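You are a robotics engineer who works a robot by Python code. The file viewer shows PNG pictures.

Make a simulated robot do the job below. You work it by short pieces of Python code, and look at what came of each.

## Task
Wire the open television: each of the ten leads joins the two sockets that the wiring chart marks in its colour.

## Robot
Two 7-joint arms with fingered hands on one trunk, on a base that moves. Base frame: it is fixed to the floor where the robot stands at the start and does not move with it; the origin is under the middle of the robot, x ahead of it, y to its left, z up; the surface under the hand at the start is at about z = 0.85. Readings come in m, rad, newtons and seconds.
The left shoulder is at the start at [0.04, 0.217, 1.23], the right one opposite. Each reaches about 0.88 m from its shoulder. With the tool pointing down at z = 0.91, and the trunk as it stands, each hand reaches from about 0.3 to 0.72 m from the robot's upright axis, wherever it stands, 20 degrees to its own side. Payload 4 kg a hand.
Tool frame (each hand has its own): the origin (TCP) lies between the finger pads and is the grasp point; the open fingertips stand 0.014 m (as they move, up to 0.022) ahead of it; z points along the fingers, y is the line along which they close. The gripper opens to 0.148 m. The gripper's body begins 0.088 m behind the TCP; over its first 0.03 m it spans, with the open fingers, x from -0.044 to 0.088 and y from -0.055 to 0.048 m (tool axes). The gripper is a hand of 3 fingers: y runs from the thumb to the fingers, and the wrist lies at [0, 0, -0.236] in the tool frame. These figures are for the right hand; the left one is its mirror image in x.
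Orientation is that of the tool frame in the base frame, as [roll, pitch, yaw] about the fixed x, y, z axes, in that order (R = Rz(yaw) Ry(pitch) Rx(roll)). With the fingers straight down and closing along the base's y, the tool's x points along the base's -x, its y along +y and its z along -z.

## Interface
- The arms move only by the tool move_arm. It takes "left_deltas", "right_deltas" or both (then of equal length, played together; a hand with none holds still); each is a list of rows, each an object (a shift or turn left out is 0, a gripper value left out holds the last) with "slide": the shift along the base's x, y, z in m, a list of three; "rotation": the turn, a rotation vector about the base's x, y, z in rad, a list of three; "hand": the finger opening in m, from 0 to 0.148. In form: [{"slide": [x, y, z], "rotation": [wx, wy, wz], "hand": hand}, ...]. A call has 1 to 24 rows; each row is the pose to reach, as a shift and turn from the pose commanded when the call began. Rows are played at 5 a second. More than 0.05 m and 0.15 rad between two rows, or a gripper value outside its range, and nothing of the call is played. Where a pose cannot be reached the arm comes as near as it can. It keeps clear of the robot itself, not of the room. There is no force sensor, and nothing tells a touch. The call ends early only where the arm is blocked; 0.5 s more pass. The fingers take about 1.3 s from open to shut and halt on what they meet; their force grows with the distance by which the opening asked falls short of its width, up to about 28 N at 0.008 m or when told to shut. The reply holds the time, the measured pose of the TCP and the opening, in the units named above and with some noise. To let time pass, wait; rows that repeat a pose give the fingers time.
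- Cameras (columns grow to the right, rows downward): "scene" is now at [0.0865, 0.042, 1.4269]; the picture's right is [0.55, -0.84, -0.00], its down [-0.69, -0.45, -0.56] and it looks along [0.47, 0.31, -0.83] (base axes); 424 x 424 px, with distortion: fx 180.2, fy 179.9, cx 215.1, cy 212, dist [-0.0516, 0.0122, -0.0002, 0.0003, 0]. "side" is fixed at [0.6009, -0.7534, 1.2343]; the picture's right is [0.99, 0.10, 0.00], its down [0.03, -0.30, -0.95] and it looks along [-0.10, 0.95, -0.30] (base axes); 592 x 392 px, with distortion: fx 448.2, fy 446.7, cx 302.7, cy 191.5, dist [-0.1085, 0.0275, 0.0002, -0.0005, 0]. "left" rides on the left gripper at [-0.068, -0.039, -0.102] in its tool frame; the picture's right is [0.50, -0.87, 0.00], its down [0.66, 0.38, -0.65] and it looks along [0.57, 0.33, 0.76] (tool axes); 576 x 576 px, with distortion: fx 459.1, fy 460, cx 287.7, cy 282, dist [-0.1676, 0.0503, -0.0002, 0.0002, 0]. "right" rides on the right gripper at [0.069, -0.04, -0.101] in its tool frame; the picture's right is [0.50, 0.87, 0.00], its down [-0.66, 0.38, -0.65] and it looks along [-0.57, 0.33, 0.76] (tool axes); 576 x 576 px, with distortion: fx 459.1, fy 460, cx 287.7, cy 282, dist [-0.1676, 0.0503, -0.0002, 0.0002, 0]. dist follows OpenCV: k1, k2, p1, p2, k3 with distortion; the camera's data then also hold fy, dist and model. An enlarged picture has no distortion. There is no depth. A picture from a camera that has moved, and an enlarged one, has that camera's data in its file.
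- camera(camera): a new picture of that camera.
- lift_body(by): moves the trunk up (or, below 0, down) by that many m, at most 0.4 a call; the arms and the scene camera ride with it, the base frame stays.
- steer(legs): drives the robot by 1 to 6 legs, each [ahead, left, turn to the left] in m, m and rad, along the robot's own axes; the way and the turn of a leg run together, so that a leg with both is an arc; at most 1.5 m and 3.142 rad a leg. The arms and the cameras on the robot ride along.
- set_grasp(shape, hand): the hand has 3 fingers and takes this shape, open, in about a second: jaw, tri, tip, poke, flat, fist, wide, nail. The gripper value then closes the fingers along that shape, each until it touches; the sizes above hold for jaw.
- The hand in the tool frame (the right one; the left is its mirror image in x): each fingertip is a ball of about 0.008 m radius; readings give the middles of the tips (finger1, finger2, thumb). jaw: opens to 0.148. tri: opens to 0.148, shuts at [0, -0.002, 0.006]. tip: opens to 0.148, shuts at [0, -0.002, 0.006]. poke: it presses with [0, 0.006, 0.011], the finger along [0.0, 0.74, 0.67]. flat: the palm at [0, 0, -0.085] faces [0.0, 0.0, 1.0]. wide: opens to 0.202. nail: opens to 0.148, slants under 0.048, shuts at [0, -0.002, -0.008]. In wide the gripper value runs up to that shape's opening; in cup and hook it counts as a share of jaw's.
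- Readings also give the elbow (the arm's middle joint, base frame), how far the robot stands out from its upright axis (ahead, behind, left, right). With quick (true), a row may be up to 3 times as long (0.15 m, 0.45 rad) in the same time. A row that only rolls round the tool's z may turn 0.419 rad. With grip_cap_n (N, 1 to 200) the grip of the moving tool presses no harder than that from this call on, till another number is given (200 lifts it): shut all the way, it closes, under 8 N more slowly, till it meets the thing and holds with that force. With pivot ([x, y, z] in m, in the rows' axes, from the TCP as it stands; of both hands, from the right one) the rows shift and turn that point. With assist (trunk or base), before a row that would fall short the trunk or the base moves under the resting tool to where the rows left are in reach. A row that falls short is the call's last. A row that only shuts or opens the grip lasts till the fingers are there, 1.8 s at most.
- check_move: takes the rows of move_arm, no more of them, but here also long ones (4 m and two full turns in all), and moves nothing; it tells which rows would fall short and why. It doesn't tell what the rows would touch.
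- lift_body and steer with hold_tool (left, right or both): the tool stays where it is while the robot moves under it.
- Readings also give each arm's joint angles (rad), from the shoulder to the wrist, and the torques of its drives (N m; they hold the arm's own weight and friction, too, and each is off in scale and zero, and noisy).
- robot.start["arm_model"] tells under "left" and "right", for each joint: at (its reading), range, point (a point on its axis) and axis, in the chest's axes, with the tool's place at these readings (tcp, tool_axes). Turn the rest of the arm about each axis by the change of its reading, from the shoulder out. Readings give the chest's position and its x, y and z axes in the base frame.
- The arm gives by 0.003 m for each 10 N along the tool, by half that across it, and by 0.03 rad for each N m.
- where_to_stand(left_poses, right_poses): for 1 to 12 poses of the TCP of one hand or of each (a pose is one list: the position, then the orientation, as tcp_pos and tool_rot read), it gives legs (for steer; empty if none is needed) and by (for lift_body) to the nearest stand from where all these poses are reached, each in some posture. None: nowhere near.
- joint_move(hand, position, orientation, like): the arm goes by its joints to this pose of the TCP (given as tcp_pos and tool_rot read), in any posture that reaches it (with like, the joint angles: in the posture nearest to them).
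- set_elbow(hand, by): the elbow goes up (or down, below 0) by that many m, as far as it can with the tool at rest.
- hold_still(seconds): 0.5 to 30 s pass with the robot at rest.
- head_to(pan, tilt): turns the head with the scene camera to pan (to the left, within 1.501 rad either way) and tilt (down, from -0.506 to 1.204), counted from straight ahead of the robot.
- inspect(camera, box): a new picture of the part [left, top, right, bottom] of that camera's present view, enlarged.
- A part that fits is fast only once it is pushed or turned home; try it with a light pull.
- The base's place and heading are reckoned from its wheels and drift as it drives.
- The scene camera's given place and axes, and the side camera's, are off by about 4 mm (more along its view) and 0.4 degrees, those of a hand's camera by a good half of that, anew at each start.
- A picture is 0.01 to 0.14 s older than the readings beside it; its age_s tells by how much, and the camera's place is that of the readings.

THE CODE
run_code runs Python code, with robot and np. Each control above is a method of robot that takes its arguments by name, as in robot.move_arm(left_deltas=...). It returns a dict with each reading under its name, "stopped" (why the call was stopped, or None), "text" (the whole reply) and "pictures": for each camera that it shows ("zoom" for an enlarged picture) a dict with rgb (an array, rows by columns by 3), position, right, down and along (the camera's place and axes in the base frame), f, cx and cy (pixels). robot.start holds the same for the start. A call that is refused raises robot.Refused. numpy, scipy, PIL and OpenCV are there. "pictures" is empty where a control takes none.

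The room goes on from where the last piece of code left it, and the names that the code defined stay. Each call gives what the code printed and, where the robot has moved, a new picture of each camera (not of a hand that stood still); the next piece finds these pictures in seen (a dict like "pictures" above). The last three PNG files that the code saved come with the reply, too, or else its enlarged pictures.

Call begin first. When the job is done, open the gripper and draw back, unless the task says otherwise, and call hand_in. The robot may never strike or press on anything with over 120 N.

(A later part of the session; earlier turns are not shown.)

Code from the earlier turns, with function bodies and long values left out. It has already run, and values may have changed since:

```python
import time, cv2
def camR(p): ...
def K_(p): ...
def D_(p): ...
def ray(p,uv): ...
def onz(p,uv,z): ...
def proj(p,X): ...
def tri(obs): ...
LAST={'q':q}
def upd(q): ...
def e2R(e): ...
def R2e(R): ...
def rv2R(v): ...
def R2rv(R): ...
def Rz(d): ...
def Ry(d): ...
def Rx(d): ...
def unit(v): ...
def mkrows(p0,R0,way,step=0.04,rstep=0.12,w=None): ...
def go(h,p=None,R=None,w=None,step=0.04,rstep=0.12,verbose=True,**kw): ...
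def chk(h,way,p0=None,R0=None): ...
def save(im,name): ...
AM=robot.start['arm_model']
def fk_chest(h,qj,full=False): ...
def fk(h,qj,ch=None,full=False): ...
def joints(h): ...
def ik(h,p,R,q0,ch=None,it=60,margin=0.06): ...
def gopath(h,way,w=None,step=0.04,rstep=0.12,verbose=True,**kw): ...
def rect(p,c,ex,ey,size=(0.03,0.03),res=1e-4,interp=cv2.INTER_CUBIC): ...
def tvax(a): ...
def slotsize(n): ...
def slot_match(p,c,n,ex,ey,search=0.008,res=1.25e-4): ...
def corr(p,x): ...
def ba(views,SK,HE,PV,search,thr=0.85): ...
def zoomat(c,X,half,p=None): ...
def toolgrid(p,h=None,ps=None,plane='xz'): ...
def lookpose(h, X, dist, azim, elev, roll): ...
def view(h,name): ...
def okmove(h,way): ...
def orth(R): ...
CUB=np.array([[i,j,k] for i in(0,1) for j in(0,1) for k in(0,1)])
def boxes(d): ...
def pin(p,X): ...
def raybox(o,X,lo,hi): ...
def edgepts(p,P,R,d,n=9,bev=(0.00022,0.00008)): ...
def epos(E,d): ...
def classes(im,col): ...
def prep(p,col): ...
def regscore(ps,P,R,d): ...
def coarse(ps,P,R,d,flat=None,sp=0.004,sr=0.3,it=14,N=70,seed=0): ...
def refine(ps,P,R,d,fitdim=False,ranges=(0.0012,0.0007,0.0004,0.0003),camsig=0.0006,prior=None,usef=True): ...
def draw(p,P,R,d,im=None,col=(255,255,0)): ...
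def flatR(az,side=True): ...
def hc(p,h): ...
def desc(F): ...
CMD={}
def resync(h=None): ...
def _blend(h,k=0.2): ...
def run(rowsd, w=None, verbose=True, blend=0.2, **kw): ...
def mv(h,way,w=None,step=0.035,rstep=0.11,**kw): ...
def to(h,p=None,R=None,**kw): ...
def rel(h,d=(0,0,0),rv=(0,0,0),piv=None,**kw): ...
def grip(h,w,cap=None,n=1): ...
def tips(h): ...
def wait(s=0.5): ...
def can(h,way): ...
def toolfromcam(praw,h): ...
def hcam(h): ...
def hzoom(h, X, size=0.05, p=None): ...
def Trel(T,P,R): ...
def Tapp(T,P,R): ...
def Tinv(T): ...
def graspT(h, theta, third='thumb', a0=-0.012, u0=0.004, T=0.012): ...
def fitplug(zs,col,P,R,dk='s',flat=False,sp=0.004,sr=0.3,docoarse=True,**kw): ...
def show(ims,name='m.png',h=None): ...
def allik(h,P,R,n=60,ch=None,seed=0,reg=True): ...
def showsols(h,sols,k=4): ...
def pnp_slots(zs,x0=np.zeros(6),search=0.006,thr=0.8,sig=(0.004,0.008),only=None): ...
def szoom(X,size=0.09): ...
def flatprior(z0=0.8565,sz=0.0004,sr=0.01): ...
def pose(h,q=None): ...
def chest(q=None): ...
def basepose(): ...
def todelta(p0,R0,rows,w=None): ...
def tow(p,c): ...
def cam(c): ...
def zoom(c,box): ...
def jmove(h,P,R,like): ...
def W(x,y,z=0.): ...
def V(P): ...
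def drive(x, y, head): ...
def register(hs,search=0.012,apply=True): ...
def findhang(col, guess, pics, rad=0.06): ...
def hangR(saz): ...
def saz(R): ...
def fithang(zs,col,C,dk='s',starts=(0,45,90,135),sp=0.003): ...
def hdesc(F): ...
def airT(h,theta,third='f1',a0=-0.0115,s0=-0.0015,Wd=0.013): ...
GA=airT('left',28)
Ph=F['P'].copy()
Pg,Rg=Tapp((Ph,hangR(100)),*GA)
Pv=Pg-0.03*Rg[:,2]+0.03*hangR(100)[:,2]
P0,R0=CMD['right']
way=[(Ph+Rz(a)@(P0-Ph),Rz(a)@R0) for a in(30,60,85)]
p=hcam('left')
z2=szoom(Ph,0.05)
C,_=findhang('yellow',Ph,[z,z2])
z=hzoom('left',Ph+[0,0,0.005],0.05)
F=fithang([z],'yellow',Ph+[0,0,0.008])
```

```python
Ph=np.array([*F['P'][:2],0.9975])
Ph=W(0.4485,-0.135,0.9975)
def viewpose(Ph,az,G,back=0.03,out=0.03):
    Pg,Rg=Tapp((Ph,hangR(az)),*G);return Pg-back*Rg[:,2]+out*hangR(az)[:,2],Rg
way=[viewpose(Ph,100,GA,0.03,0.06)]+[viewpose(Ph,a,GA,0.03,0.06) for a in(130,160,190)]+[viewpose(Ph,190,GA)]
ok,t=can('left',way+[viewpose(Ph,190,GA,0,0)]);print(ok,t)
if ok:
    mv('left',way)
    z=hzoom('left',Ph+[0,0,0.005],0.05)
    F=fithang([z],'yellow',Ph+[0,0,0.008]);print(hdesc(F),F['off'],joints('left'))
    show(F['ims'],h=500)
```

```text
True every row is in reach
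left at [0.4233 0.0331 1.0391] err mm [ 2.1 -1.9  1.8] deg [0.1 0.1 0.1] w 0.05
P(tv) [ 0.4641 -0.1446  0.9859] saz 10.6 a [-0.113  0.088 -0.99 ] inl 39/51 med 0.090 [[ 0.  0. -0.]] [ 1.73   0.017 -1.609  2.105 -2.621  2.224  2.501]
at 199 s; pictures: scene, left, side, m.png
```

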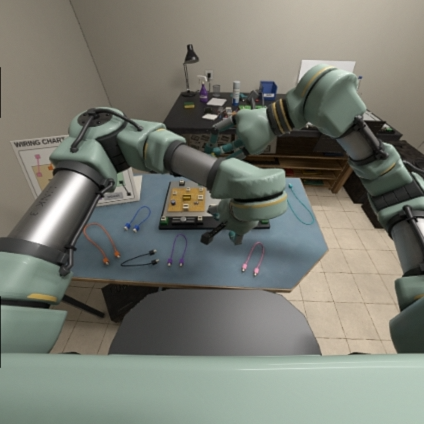

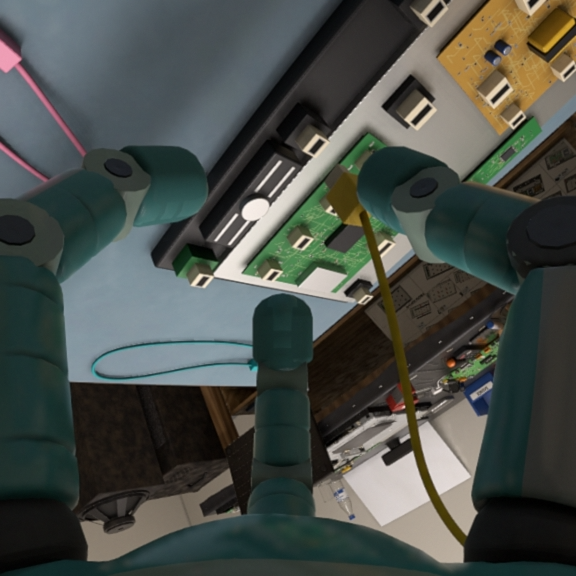

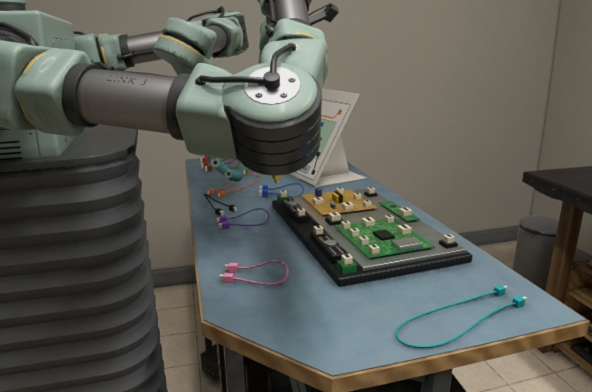

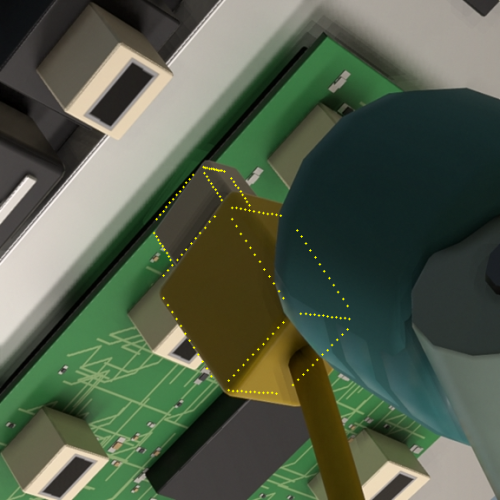

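```python
def hangprior(P0=None,sp=0.002,sr=0.008):
    def f(P,R):
        r=R[:2,0]/sr
        return r if P0 is None else np.r_[r,(P-P0)/sp*2]
    return f
mv('left',[viewpose(Ph,190,GA,0.018,0.003)],step=0.012)
z=hzoom('left',Ph+[0,0,0.005],0.05)
F=fitplug([z],'yellow',Ph,hangR(190),sp=0.002,sr=0.03,prior=hangprior(Ph),camsig=1e-5);print(hdesc(F))
show(F['ims'],h=500)
```

```text
left at [0.4488 0.0515 1.0253] err mm [ 0.7 -2.1 -1.4] deg [0.2 0.1 0.1] w 0.05
P(tv) [ 0.4499 -0.1394  0.9959] saz -169.8 a [-0.004 -0.017 -1.   ] inl 72/88 med 0.047
at 201 s; pictures: scene, left, side, m.png
```

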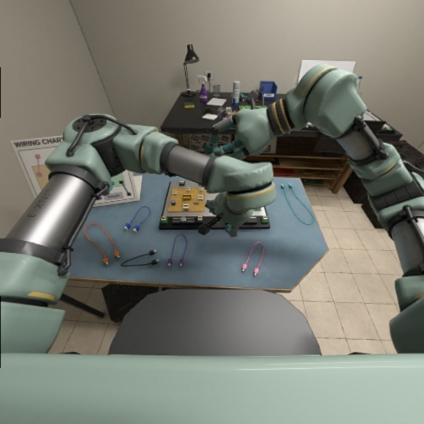

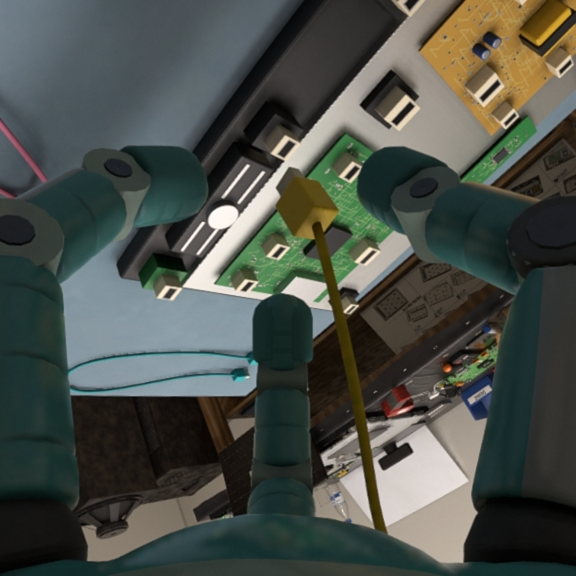

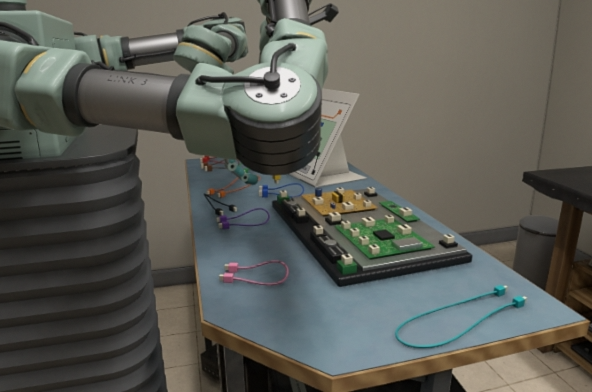

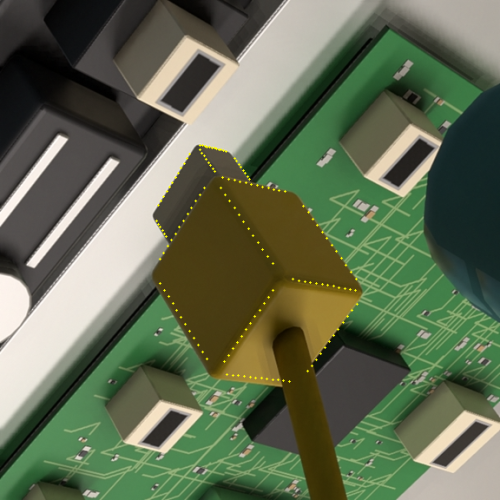

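```python
def airservo(h,col,Ph,az,G,dk='s',n=2,back=0.0,tol=0.0007):
    for i in range(n+1):
        z=hzoom(h,Ph+[0,0,0.005],0.05)
        F=fitplug([z],col,Ph,hangR(az),dk,sp=0.0015,sr=0.03,prior=hangprior(Ph),camsig=1e-5)
        az2=saz(F['R']);az=az+((az2-az+90)%180-90);Ph=F['P']
        Pg,Rg=Tapp((Ph,hangR(az)),*G);d=Pg-back*Rg[:,2]-z['tool'][0];rv=R2rv(Rg@z['tool'][1].T)
        print(hdesc(F),'d',(V(d)*1000).round(1),'rv',np.degrees(rv).round(1))
        if i==n or (np.linalg.norm(d)<tol and np.linalg.norm(rv)<0.03) or F['inl']<35:break
        rel(h,d,rv,step=0.008,verbose=False)
    return F,az
F,az=airservo('left','yellow',F['P'],190,GA)
im1=F['ims'][0]
grip('left',0.036);grip('left',0.026);print(tips('left'))
F,az=airservo('left','yellow',F['P'],az,GA,n=1)
show([im1,F['ims'][0]],h=500)
```

```text
P(tv) [ 0.4506 -0.1393  0.9953] saz -170.5 a [-0.023 -0.016 -1.   ] inl 68/86 med 0.062 d [ 14.8   2.2 -17.3] rv [-0.1 -0.1 -0.5]
P(tv) [ 0.4706 -0.1507  0.9774] saz -174.6 a [-0.097 -0.157 -0.983] inl 34/46 med 0.094 d [ 19.3 -12.7 -18.3] rv [ 0.3  0.1 -4.3]
[[-0.009   0.0056  0.0032]
 [ 0.0108  0.0073  0.0031]
 [ 0.0004 -0.0165  0.0027]]
P(tv) [ 0.5131 -0.1622  0.9435] saz 171.6 a [ 0.186 -0.084 -0.979] inl 9/25 med 0.211 d [ 61.7 -22.2 -51.7] rv [  0.3   0.1 -18. ]
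at 206 s; pictures: scene, left, side, m.png
```

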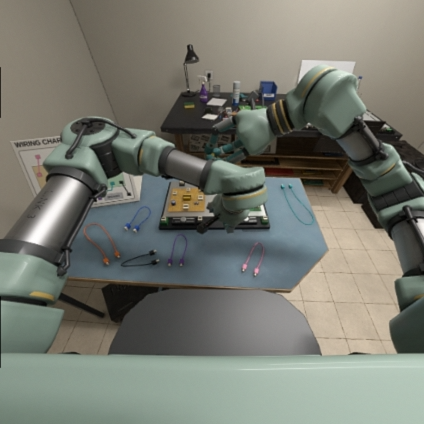

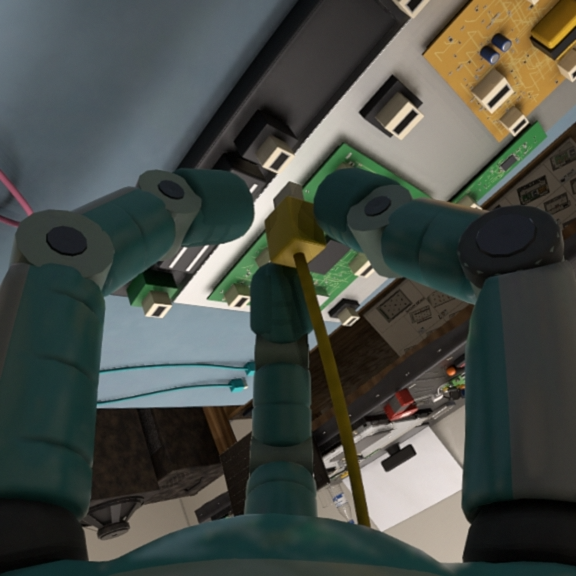

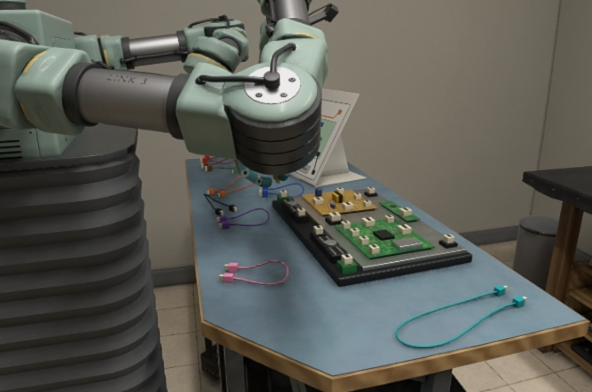

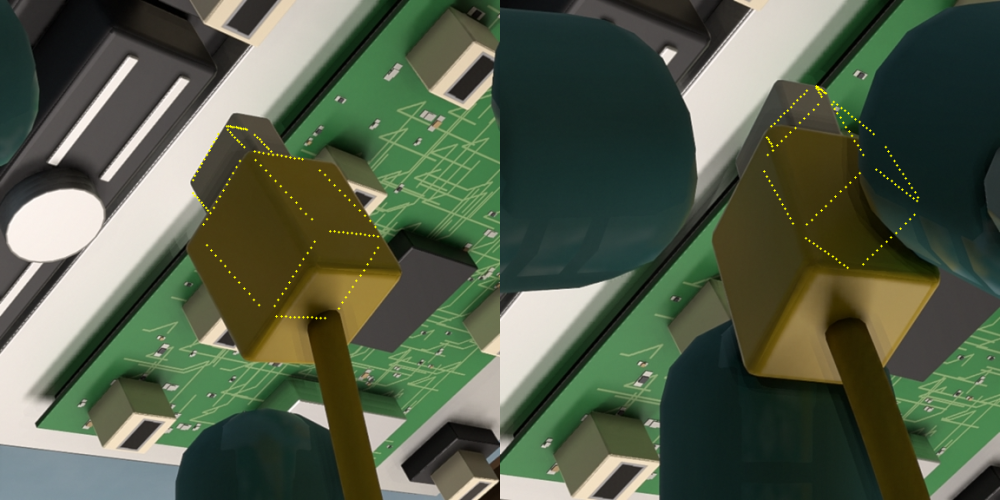

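```python
z=hzoom('left',Ph+[0,0,0.005],0.05)
hsv=cv2.cvtColor(cv2.GaussianBlur(z['rgb'],(0,0),2).astype('f4')/255,cv2.COLOR_RGB2HSV)
b,c,f=classes(z['rgb'],'yellow')
vis=np.dstack([b*255,c*255,f*255]).astype('u1')
im=z['rgb'].copy()
for u in[(270,300),(330,230),(350,370),(310,140),(285,190),(100,200),(500,180),(280,500)]:
    print(u,z['rgb'][u[1],u[0]],hsv[u[1],u[0]].round(2));cv2.circle(im,u,3,(255,0,0),-1)
show([im,vis],h=450);print(tips('left'))
```

```text
(270, 300) [56 48  9] [49.79  0.84  0.22]
(330, 230) [74 62 24] [46.8   0.68  0.29]
(350, 370) [120 100  45] [43.42  0.64  0.47]
(310, 140) [56 76 54] [114.55   0.27   0.31]
(285, 190) [72 67 54] [44.21  0.26  0.29]
(100, 200) [25 47 46] [172.17   0.49   0.18]
(500, 180) [15 31 30] [176.47   0.53   0.13]
(280, 500) [22 37 28] [141.43   0.39   0.14]
[[-0.009   0.0056  0.0032]
 [ 0.0108  0.0073  0.0031]
 [ 0.0004 -0.0165  0.0027]]
at 210 s; pictures: m.png
```

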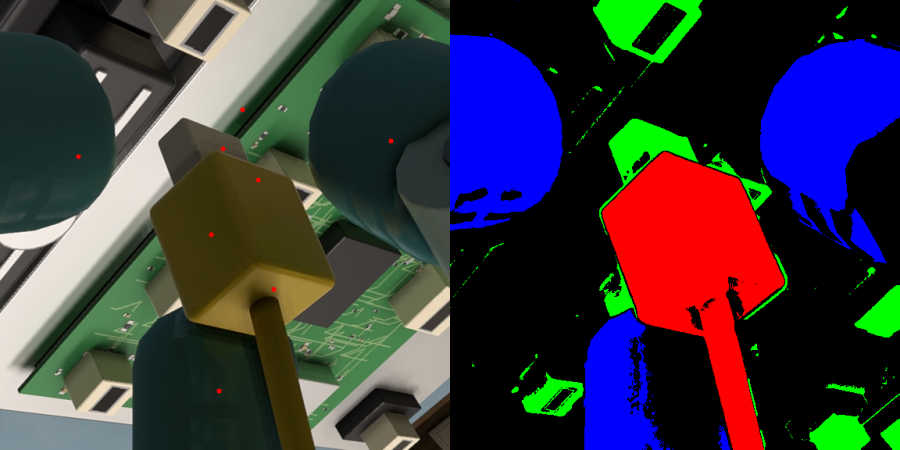

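```python
def regscore(ps,P,R,d):
    s=0;B=boxes(d)
    for p in ps:
        m=np.zeros(p['_b'].shape,'u1');front=(R.T@(p['position']-P))[0]>0
        for bi in ([0,1] if front else [1,0]):
            lo,hi=B[bi];uv=(pin(p,P+(lo+CUB*(hi-lo))@R.T)+.5)/4-.5
            if not np.isfinite(uv).all() or abs(uv).max()>2000:return -1e9
            cv2.fillConvexPoly(m,cv2.convexHull(np.round(uv*16).astype('i4')),bi+1,8,4)
        s+=(p['_b'][m==1].sum()+1.2*p['_c'][m==2].sum())*p['_sc']
    return s
def coarse(ps,P,R,d,flat=None,sp=0.004,sr=0.3,it=14,N=70,seed=0):
    # flat: True -> lying on the table (x,y,yaw); 'hang' -> x,y,z,yaw
    for p in ps:p['_sc']=(np.linalg.norm(P-p['position'])/p['f']*4000)**2
    rng=np.random.default_rng(seed);mu=np.zeros(6);sg=np.r_[[sp]*3,[sr]*3]
    if flat is True: sg[2]=0;sg[3:5]=0
    if flat=='hang': sg[3:5]=0.01
    C=np.diag(sg**2);c0=P-R[:,0]*0.005;best=(-1e18,None)
    mk=lambda x:(lambda R2:(c0+x[:3]+R2[:,0]*0.005,R2))(rv2R(x[3:])@R)
    for i in range(it):
        X=rng.multivariate_normal(mu,C,N);X[0]=mu if best[1] is None else best[1]
        S=np.array([regscore(ps,*mk(x),d)-1.0*((x[:3]/sp)**2).sum() for x in X]);o=np.argsort(-S)[:max(8,N//7)]
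        if S[o[0]]>best[0]:best=(S[o[0]],X[o[0]].copy())
        Dv=X[o]-mu;C=0.45*C+0.55*Dv.T@Dv/len(o);mu=X[o].mean(0)
    return (*mk(best[1]),best[0])
def fithang(zs,col,Ph,dk='s',starts=(0,45,90,135),sp=0.003,sr=0.25,psig=0.003):
    best=None
    for a0 in starts:
        F=fitplug(zs,col,np.array(Ph),hangR(a0),dk,flat='hang',sp=sp,sr=sr,prior=hangprior(Ph,psig),camsig=1e-5 if len(zs)==1 else 0.0006)
        if best is None or F['inl']>best['inl']:best=F
    return best
wait(1.5);print(tips('left'))
Ph=W(0.4505,-0.139,0.9956)
z=hzoom('left',Ph+[0,0,0.005],0.05)
F=fithang([z],'yellow',Ph,starts=(170,190,210));print(hdesc(F));show(F['ims'],h=450)
```

```text
[[-0.0179  0.0114  0.0066]
 [ 0.0189  0.0097  0.0061]
 [-0.0002 -0.0203  0.0059]]
P(tv) [ 0.4526 -0.1404  0.995 ] saz -177.5 a [ 0.054 -0.023 -0.998] inl 44/55 med 0.053
at 212 s; pictures: scene, side, m.png
```

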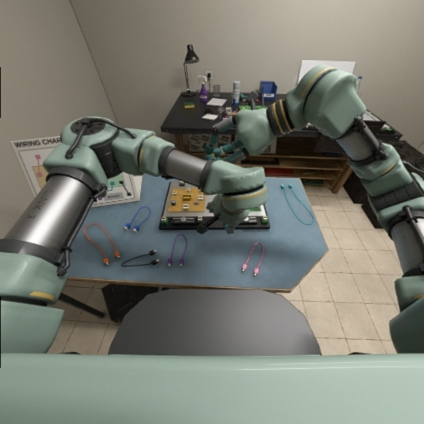

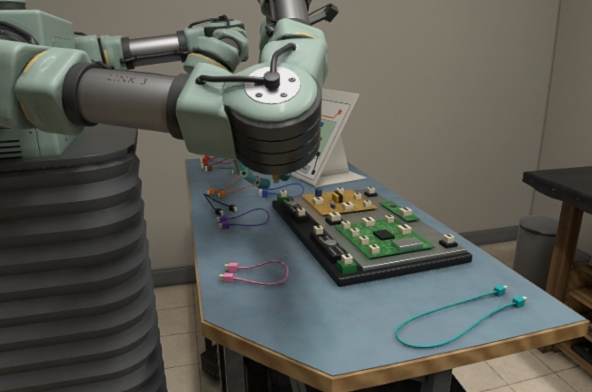

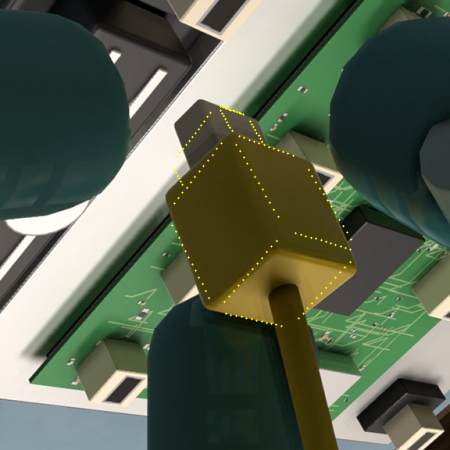

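```python
out=[]
for a0 in range(0,180,30):
    F=fithang([z],'yellow',Ph,starts=(a0,),sr=0.15);print(a0,hdesc(F));out.append(F)
F=max(out,key=lambda f:f['inl']);show(F['ims'],h=450)
```

```text
0 P(tv) [ 0.4524 -0.1402  0.9953] saz 2.7 a [ 0.059 -0.029 -0.998] inl 39/51 med 0.038
30 P(tv) [ 0.4519 -0.1404  0.995 ] saz 1.1 a [ 0.021 -0.026 -0.999] inl 44/56 med 0.042
60 P(tv) [ 0.4519 -0.14    0.9952] saz 0.4 a [ 0.02  0.   -1.  ] inl 32/49 med 0.094
90 P(tv) [ 0.4492 -0.1377  0.9974] saz 89.7 a [ 0.015  0.117 -0.993] inl 78/105 med 0.070
120 P(tv) [ 0.4491 -0.1376  0.9975] saz 89.4 a [ 0.017  0.115 -0.993] inl 78/99 med 0.069
150 P(tv) [ 0.4526 -0.1404  0.995 ] saz -177.5 a [ 0.052 -0.024 -0.998] inl 45/55 med 0.044
at 212 s; pictures: m.png
```

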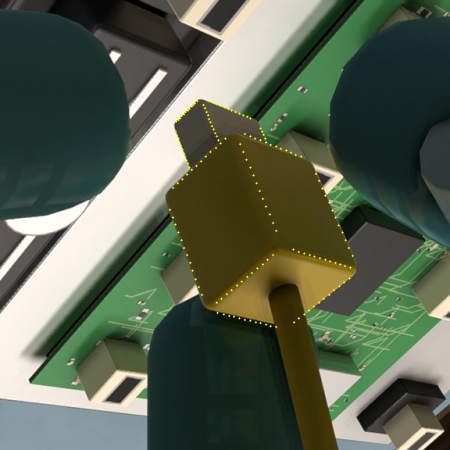

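```python
P,R=CMD['left']
mv('left',[(P+W(-0.03,0,0.02),R),(P+W(-0.07,0.08,0.04),R),(W(0.40,0.06,1.08),Tapp((Ph,hangR(120)),*GA)[1])])
# holder pose: tool tilted, body towards azimuth az
def toolR(h,az,theta,third):
    return hangR(az)@airT(h,theta,third)[1]
Rh=toolR('right',290,28,'thumb');Phd=W(0.45,-0.15,1.15)
P,R=CMD['right']
way=[(P,toolR('right',410,-30,'thumb')),(P+[0,0,-0.02],toolR('right',370,0,'thumb')),(Phd,toolR('right',330,15,'thumb')),(Phd,Rh)]
print(np.degrees(R2rv(way[0][1]@R.T)));ok,t=can('right',way);print(ok,t)
if ok:
    mv('right',way,rstep=0.09);wait(2);print(joints('right'))
```

```text
left at [0.3359 0.2206 1.0795] err mm [-2.5 -0.9 -0.5] deg [-0.1  0.2  0. ] w 0.0259
[-25.0701   1.3288 -22.6245]
True every row is in reach
right at [0.4713 0.0497 1.1515] err mm [-0.2 -1.8  1.5] deg [0.1 0.1 0. ] w 0.0059
[ 2.03   0.552 -1.803  1.679  2.761 -1.464 -0.503]
at 227 s; pictures: scene, right, left, side
```

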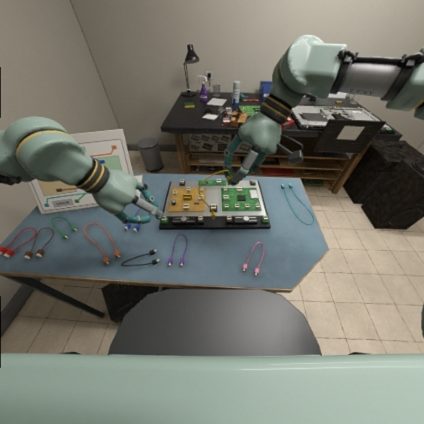

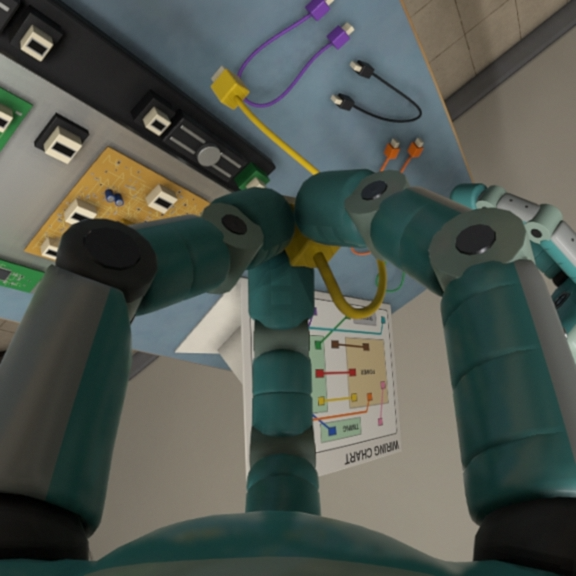

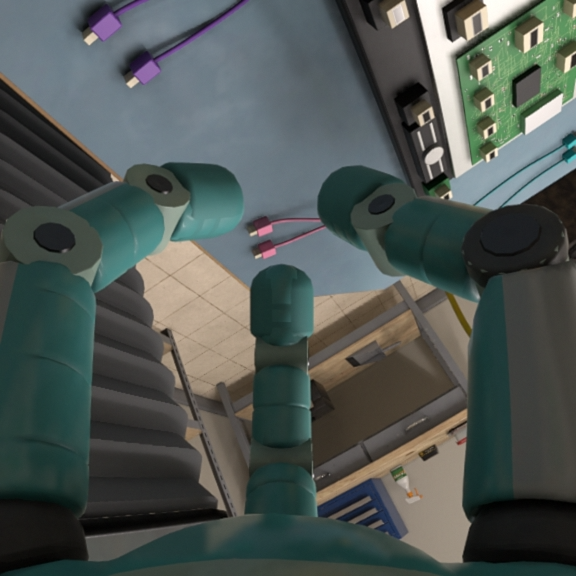

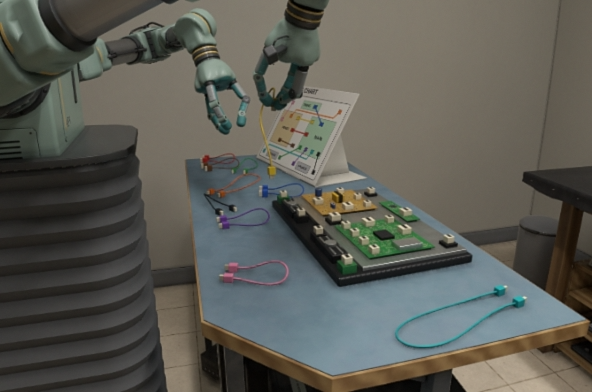

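```python
def blobs(p,col,dist,kmm=0.007):
    b,c,f=classes(p['rgb'],col);k=max(3,int(kmm*p['f']/dist))
    m=cv2.morphologyEx(b.astype('u1'),cv2.MORPH_OPEN,cv2.getStructuringElement(cv2.MORPH_ELLIPSE,(k,k)))
    n,lab,st,ce=cv2.connectedComponentsWithStats(m);a=st[1:,4]*(dist/p['f']*1000)**2
    return ce[1:][(a>60)&(a<1200)]
def locate(col,guess,pics,rad=0.09):
    B=[blobs(p,col,np.linalg.norm(guess-p['position'])) for p in pics];best=(9,None)
    for u in B[0]:
        for v in B[1]:
            X,e=tri([(pics[0],u),(pics[1],v)]);d=np.linalg.norm(X-guess);s=e[0]*20+d
            if d<rad and e[0]<0.005 and s<best[0]:best=(s,X)
    return best[1]
g=W(0.44,-0.11,1.02)
pr=hcam('right');zs=szoom(g,0.2)
C=locate('yellow',g,[pr,zs]);print(V(C))
z=hzoom('right',C,0.05,pr);z2=szoom(C,0.05)
F=fithang([z,z2],'yellow',C-[0,0,0.008],starts=(0,45,90,135));print(hdesc(F),F['off']);show(F['ims'],h=450)
```

```text
[ 0.4498 -0.1011  1.0057]
P(tv) [ 0.4495 -0.1016  0.9976] saz 94.7 a [ 0.    -0.114 -0.993] inl 92/188 med 0.153 [[-0.0001 -0.     -0.0002]
 [ 0.0001 -0.      0.0002]]
at 227 s; pictures: m.png
```

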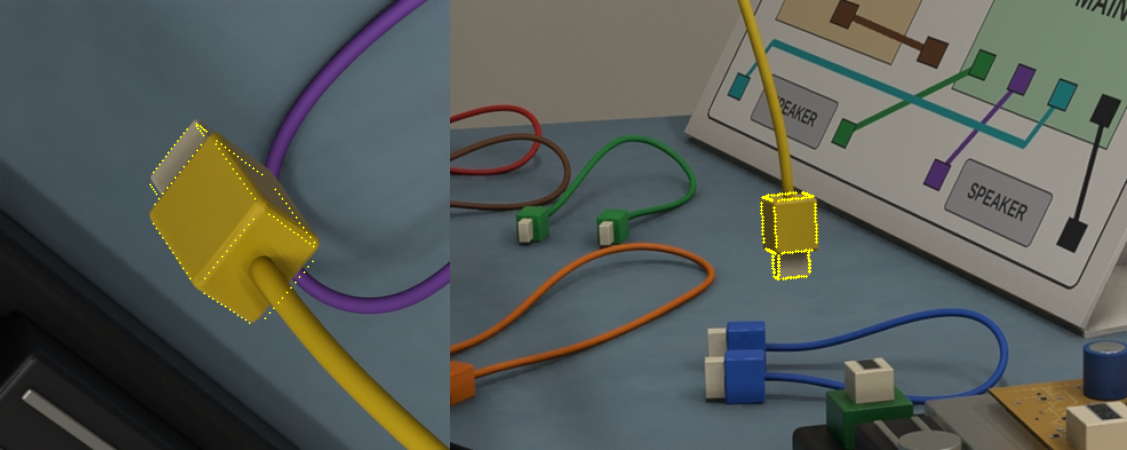

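```python
grip('left',0.036);wait(1)
Ph=F['P'].copy();az=93
way=[viewpose(Ph,az,GA,0.03,0.07),viewpose(Ph,az,GA,0.02,0.02),viewpose(Ph,az,GA,0.018,0.002)]
ok,t=can('left',way+[viewpose(Ph,az,GA,0,0)]);print(ok,t)
if ok:
    mv('left',way,step=0.025);wait(0.5)
    z=hzoom('left',Ph+[0,0,0.005],0.05);z2=szoom(Ph,0.05)
    F=fitplug([z],'yellow',Ph,hangR(az),sp=0.002,sr=0.1,prior=hangprior(Ph,0.003,0.1),camsig=1e-5);print(hdesc(F))
    F2=fitplug([z,z2],'yellow',Ph,hangR(az),sp=0.002,sr=0.1,camsig=0.002);print(hdesc(F2),F2['off'])
    show(F['ims']+F2['ims'],h=450)
```

```text
True every row is in reach
left at [0.4419 0.1112 1.0235] err mm [-0.5 -0.3 -3.4] deg [ 0.2 -0.1  0. ] w 0.0362
P(tv) [ 0.4577 -0.1064  1.0122] saz 107.7 a [-0.532 -0.666 -0.523] inl 15/18 med 0.037
P(tv) [ 0.4568 -0.1182  0.9963] saz 53.4 a [ 0.037 -0.18  -0.983] inl 48/122 med 0.218 [[-0.0002 -0.0003  0.0005]
 [ 0.0002  0.0003 -0.0005]]
at 232 s; pictures: scene, left, side, m.png
```

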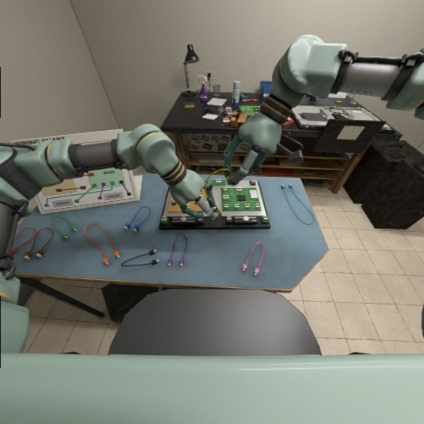

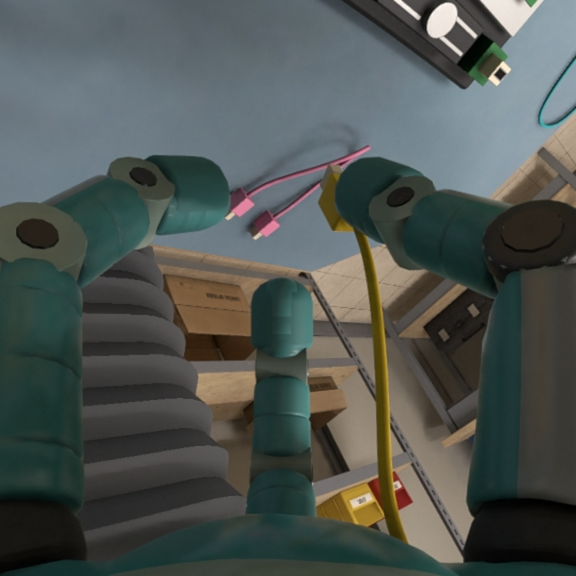

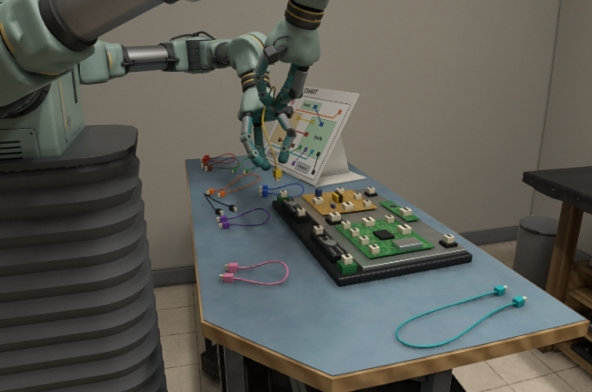

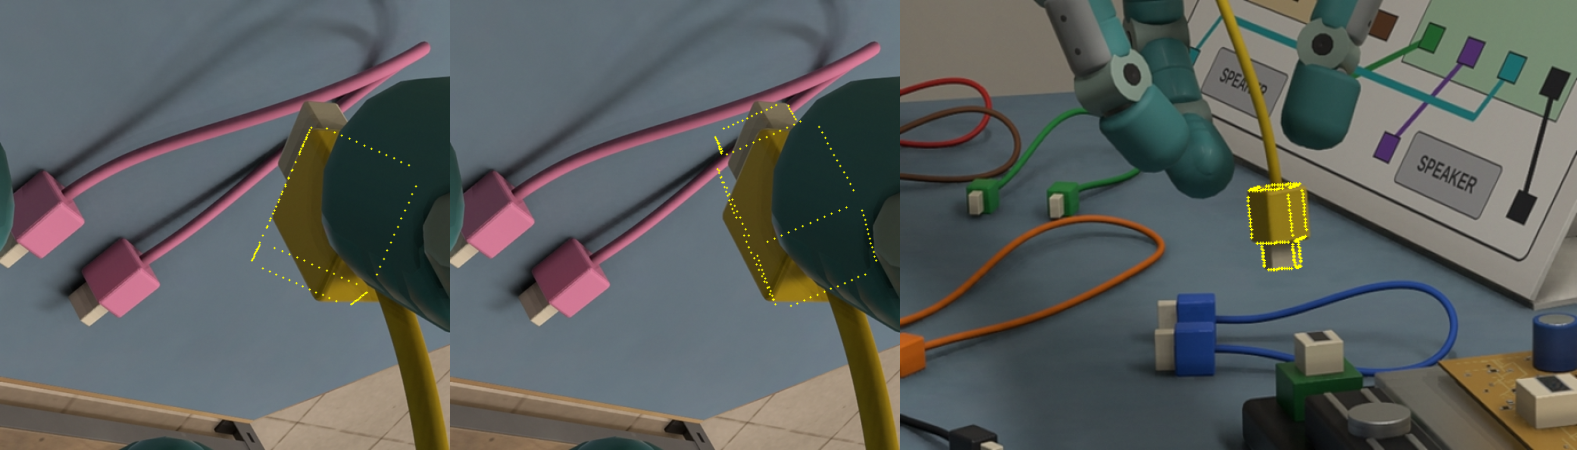

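```python
ims=[]
for i in range(3):
    wait(0.7);ims.append(szoom(Ph,0.05)['rgb'][100:300,200:400])
z3=zoomat('scene',Ph+[0,0,0.09],45);z2=szoom(Ph+[0,0,0.09],0.24)
show([np.vstack(ims),z3['rgb'],z2['rgb']],h=600)
```

```text
at 234 s; pictures: scene, side, m.png
```

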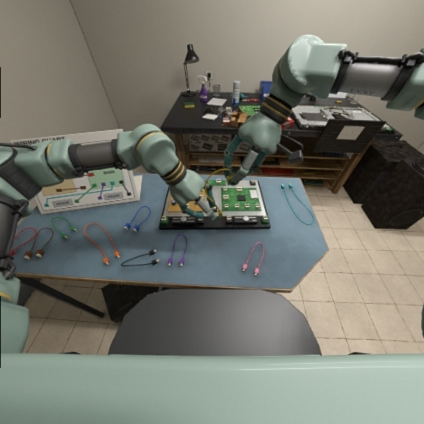

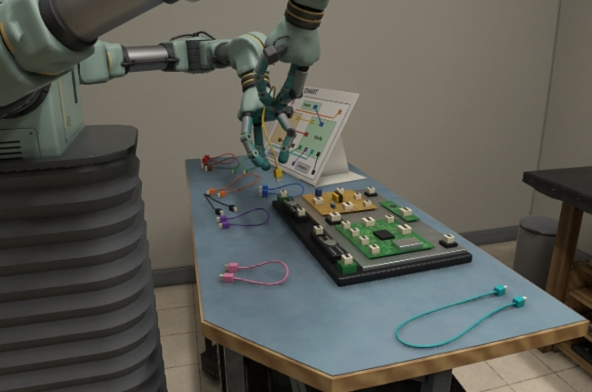

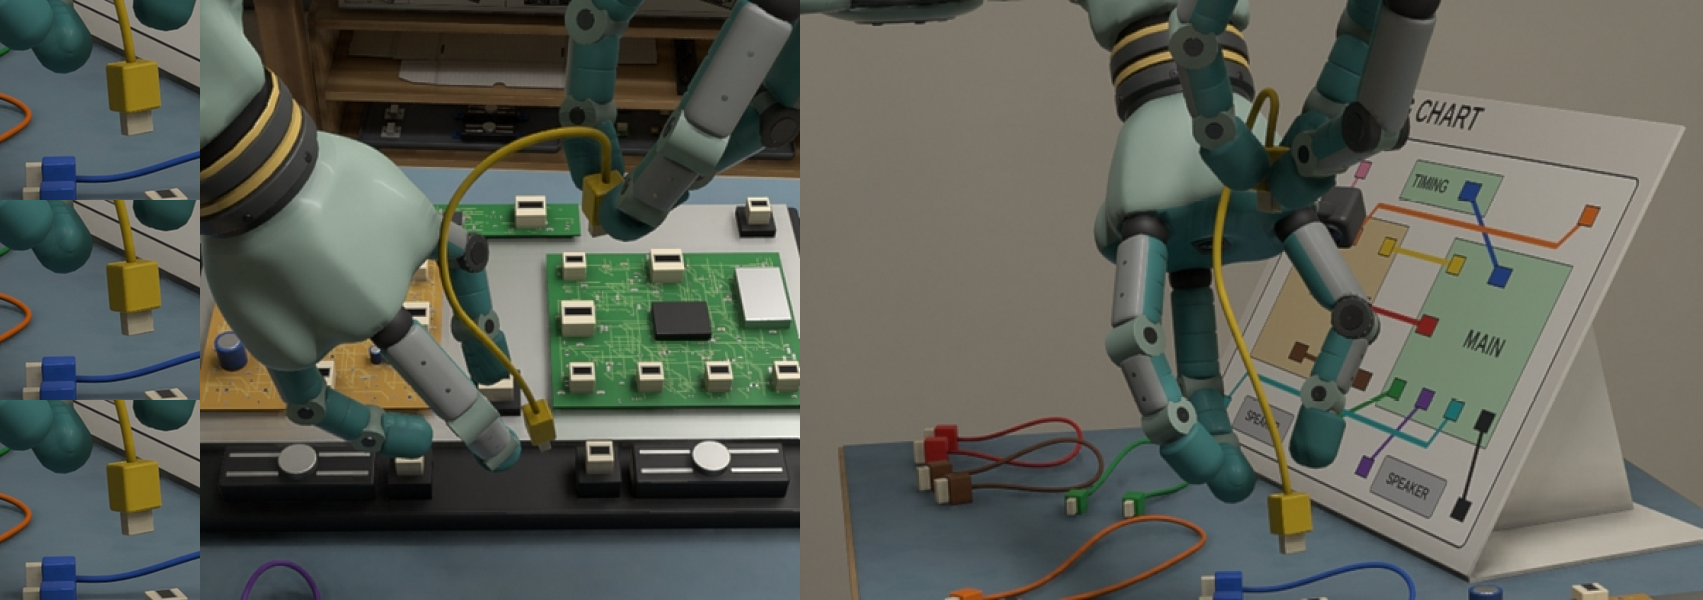

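```python
rel('left',W(-0.01,0.10,0.0),step=0.025)
P,R=CMD['right']
Phd=W(0.45,-0.10,1.205)
way=[(P+W(0,-0.02,0.02),toolR('right',330,15,'thumb')),(P+W(0,-0.02,0.03),toolR('right',380,0,'thumb')),(Phd+W(0,-0.03,0),toolR('right',420,-30,'thumb')),(Phd,toolR('right',445,-62,'thumb'))]
ok,t=can('right',way);print(ok,t)
if ok:
    mv('right',way,rstep=0.1);wait(2);print(joints('right'),LAST['q']['right_elbow'])
    g=W(0.445,-0.145,1.01)
    z3=zoomat('scene',g,36);zs=szoom(g,0.2)
    C=locate('yellow',g,[z3,zs]);print(C)
    show([z3['rgb'],zs['rgb']])
```

```text
left at [0.3914 0.1992 1.0256] err mm [-0.1  1.1 -0.6] deg [ 0.2 -0.3  0. ] w 0.0362
False right hand would fall short: row 1, 2 (row 1: joint 5 at its end (1 is at the shoulder); short by 0.004 m and 0.14 rad; another posture of the arm reaches the last pose; with assist the robot looks for a place from which the rows are in reach)
at 236 s; pictures: scene, left, side
```

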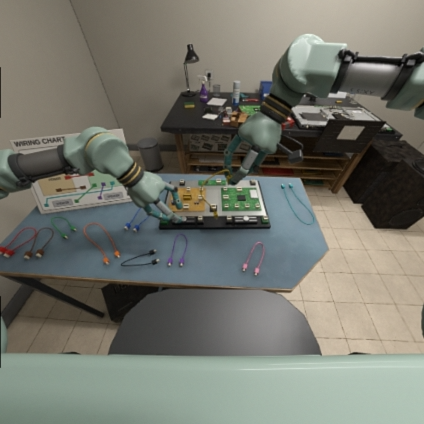

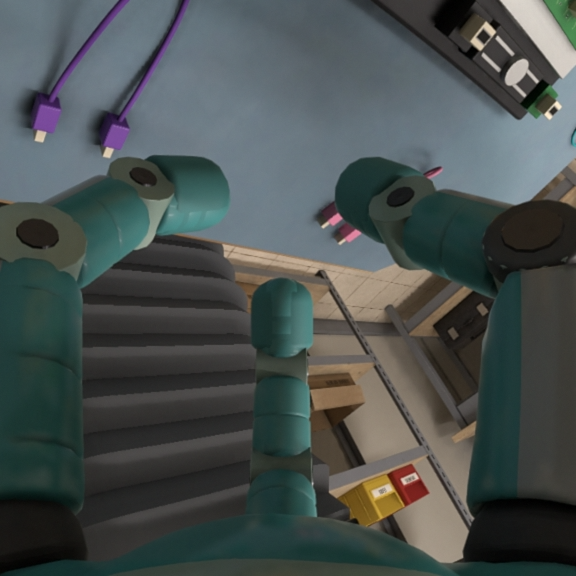

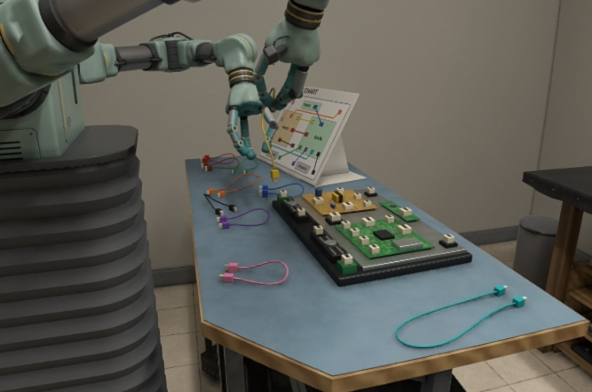

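```python
lib=r'''
RG=np.array(AM['left']['range'])
def qcost(h,qj,q0,wd=0.12):
    m=np.minimum(qj-RG[:,0],RG[:,1]-qj);c=(np.clip(0.45-m,0,None)**2).sum()*8
    c+=np.clip(0.5-abs(qj[5]),0,None)**2*4
    c+=wd*(np.array([2,2,2,2,1,1,.3])*(qj-q0)**2).sum()
    pts=fk(h,qj,full=True)[2];pc,Rc=chest();e=Rc.T@(pts[3]-pc)
    c+=np.clip(-0.16-e[2],0,None)*15+np.clip(e[2]-0.1,0,None)*3
    return c
def bestq(h,P,R,q0=None,branch=None,n=14,wd=0.12):
    q0=joints(h) if q0 is None else q0;rng=np.random.default_rng(1);out=[]
    for s in range(n):
        qs=q0.copy()
        if s: qs+=rng.normal(0,[.3,.25,.6,.3,.7,.3,1.8])
        if branch is not None and np.sign(qs[5])!=branch: qs[5]*=-1;qs[4]=rng.uniform(-2.5,2.5)
        qj,ok=ik(h,np.array(P),R,qs,it=40)
        if ok and qj[1]<1.7 and np.sign(qj[5])==(branch or np.sign(q0[5])):out.append((qcost(h,qj,q0,wd),qj))
    return min(out,key=lambda t:t[0]) if out else (99,None)
def plan(h,P,R,lift=0.0,verbose=True):
    P=np.array(P,float);P0,R0=CMD[h];q0=joints(h);c,q1=bestq(h,P,R)
    cands=[]
    ang_=np.linalg.norm(R2rv(R@R0.T))
    if q1 is not None:
        n=int(np.clip(np.ceil(abs(q1-q0).max()/0.35),1,14));ts=np.arange(1,n+1)/n
        fs=[fk(h,q0+(q1-q0)*t) for t in ts];f0=fk(h,q0)
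        cands.append([(P0+(P-P0)*t+[0,0,lift*4*t*(1-t)],f[1]) for t,f in zip(ts,fs)]);cands[-1][-1]=(P,R)
        cands.append([(np.r_[f[0][:2],max(f[0][2],(P0+(P-P0)*t)[2])]+[0,0,lift*4*t*(1-t)],f[1]) for t,f in zip(ts,fs)]);cands[-1][-1]=(P,R)
    direct=[((P0+P)/2+[0,0,lift],rv2R(R2rv(R@R0.T)/2)@R0),(P,R)]
    cands.insert(0 if ang_<1.0 else len(cands),direct)
    for w in cands:
        ok,t=can(h,w)
        if ok:return w,q1
    if verbose:print('no plan',h,t,None if q1 is None else q1.round(2))
    return None,q1
def goto(h,P,R,lift=0.0,jm=False,**kw):
    w,q1=plan(h,P,R,lift)
    if w is not None:
        q=mv(h,w,**kw);return not q['stopped']
    if jm and q1 is not None:return jmove(h,P,R,q1)
    return False
'''
open('lib4.py','w').write(lib);exec(lib)
Rh=toolR('right',445,-62,'thumb')
t0=time.time()
for br in(1,-1):print(br,bestq('right',Phd,Rh,branch=br))
print(time.time()-t0)
if goto('right',Phd,Rh,rstep=0.1):
    wait(2);print(joints('right'),LAST['q']['right_elbow'])
    g=W(0.445,-0.145,1.01)
    z3=zoomat('scene',g,36);zs=szoom(g,0.2)
    C=locate('yellow',g,[z3,zs]);print(C)
    show([z3['rgb'],zs['rgb']])
```

```text
1 (np.float64(1.9420726176047978), array([ 2.1366,  0.7132, -2.0274,  1.9599, -0.4887,  0.5263, -1.1145]))
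-1 (np.float64(0.8089546039441109), array([ 1.9615,  0.7579, -1.7774,  1.9595,  2.5947, -0.6309,  2.6372]))
0.23296141624450684
right at [0.4522 0.0977 1.2048] err mm [ 1.5  0.7 -0.2] deg [ 0.2 -0.1 -0.1] w 0.0057
[ 1.979  0.764 -1.799  1.979  2.601 -0.607  2.62 ] [0.4938, -0.3801, 1.3249]
[0.4398 0.0849 0.9902]
at 247 s; pictures: scene, right, side, m.png
```

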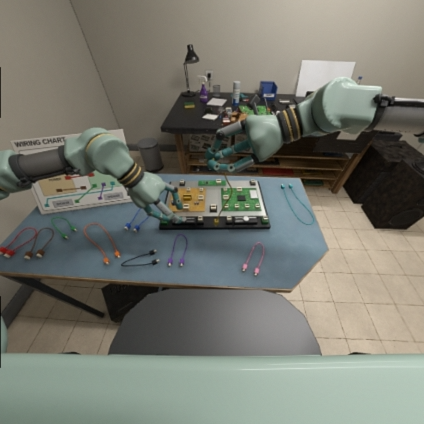

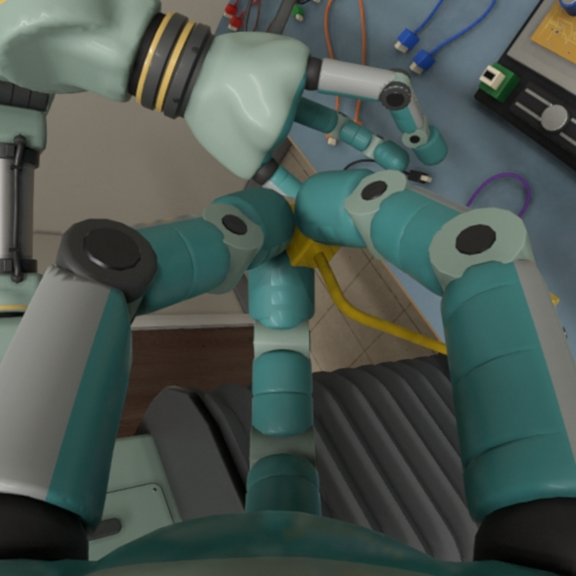

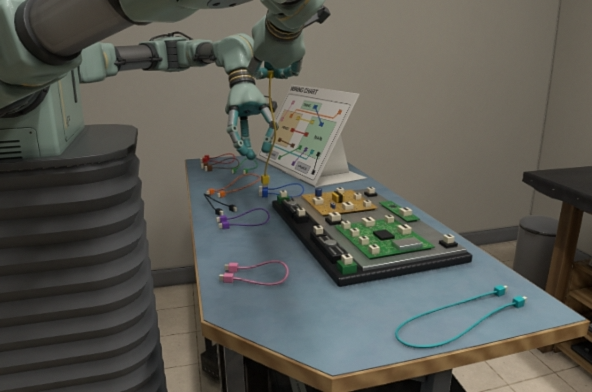

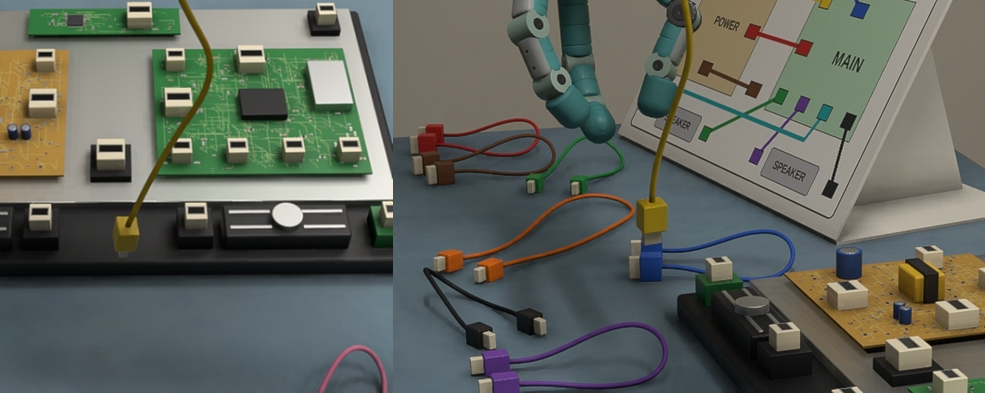

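```python
z2=szoom(C,0.05);z3=zoomat('scene',C,36)
F=fithang([z2,z3],'yellow',C-[0,0,0.008]);print(hdesc(F));ims=F['ims'][:1]
Ph=F['P'].copy();az=(saz(F['R'])-20)%180+20;print(az)
way=[viewpose(Ph,az,GA,0.03,0.06),viewpose(Ph,az,GA,0.02,0.02),viewpose(Ph,az,GA,0.018,0.002)]
ok,t=can('left',way+[viewpose(Ph,az,GA,0,0)]);print(ok,t)
if ok:
    mv('left',way,step=0.025);wait(0.5)
    z=hzoom('left',Ph+[0,0,0.005],0.05)
    F=fithang([z],'yellow',Ph,starts=(az,az+90));print(hdesc(F));ims+=F['ims']
show(ims,h=450)
```

```text
P(tv) [ 0.4347 -0.1057  0.9825] saz 95.7 a [ 0.009  0.136 -0.991] inl 113/225 med 0.148
95.6511907247462
True every row is in reach
left at [0.4318 0.1034 1.0119] err mm [1.8 2.2 0.1] deg [0.2 0.1 0.1] w 0.0362
P(tv) [ 0.4314 -0.1051  0.9833] saz 99.1 a [-0.019  0.114 -0.993] inl 71/101 med 0.079
at 249 s; pictures: scene, left, side, m.png
```

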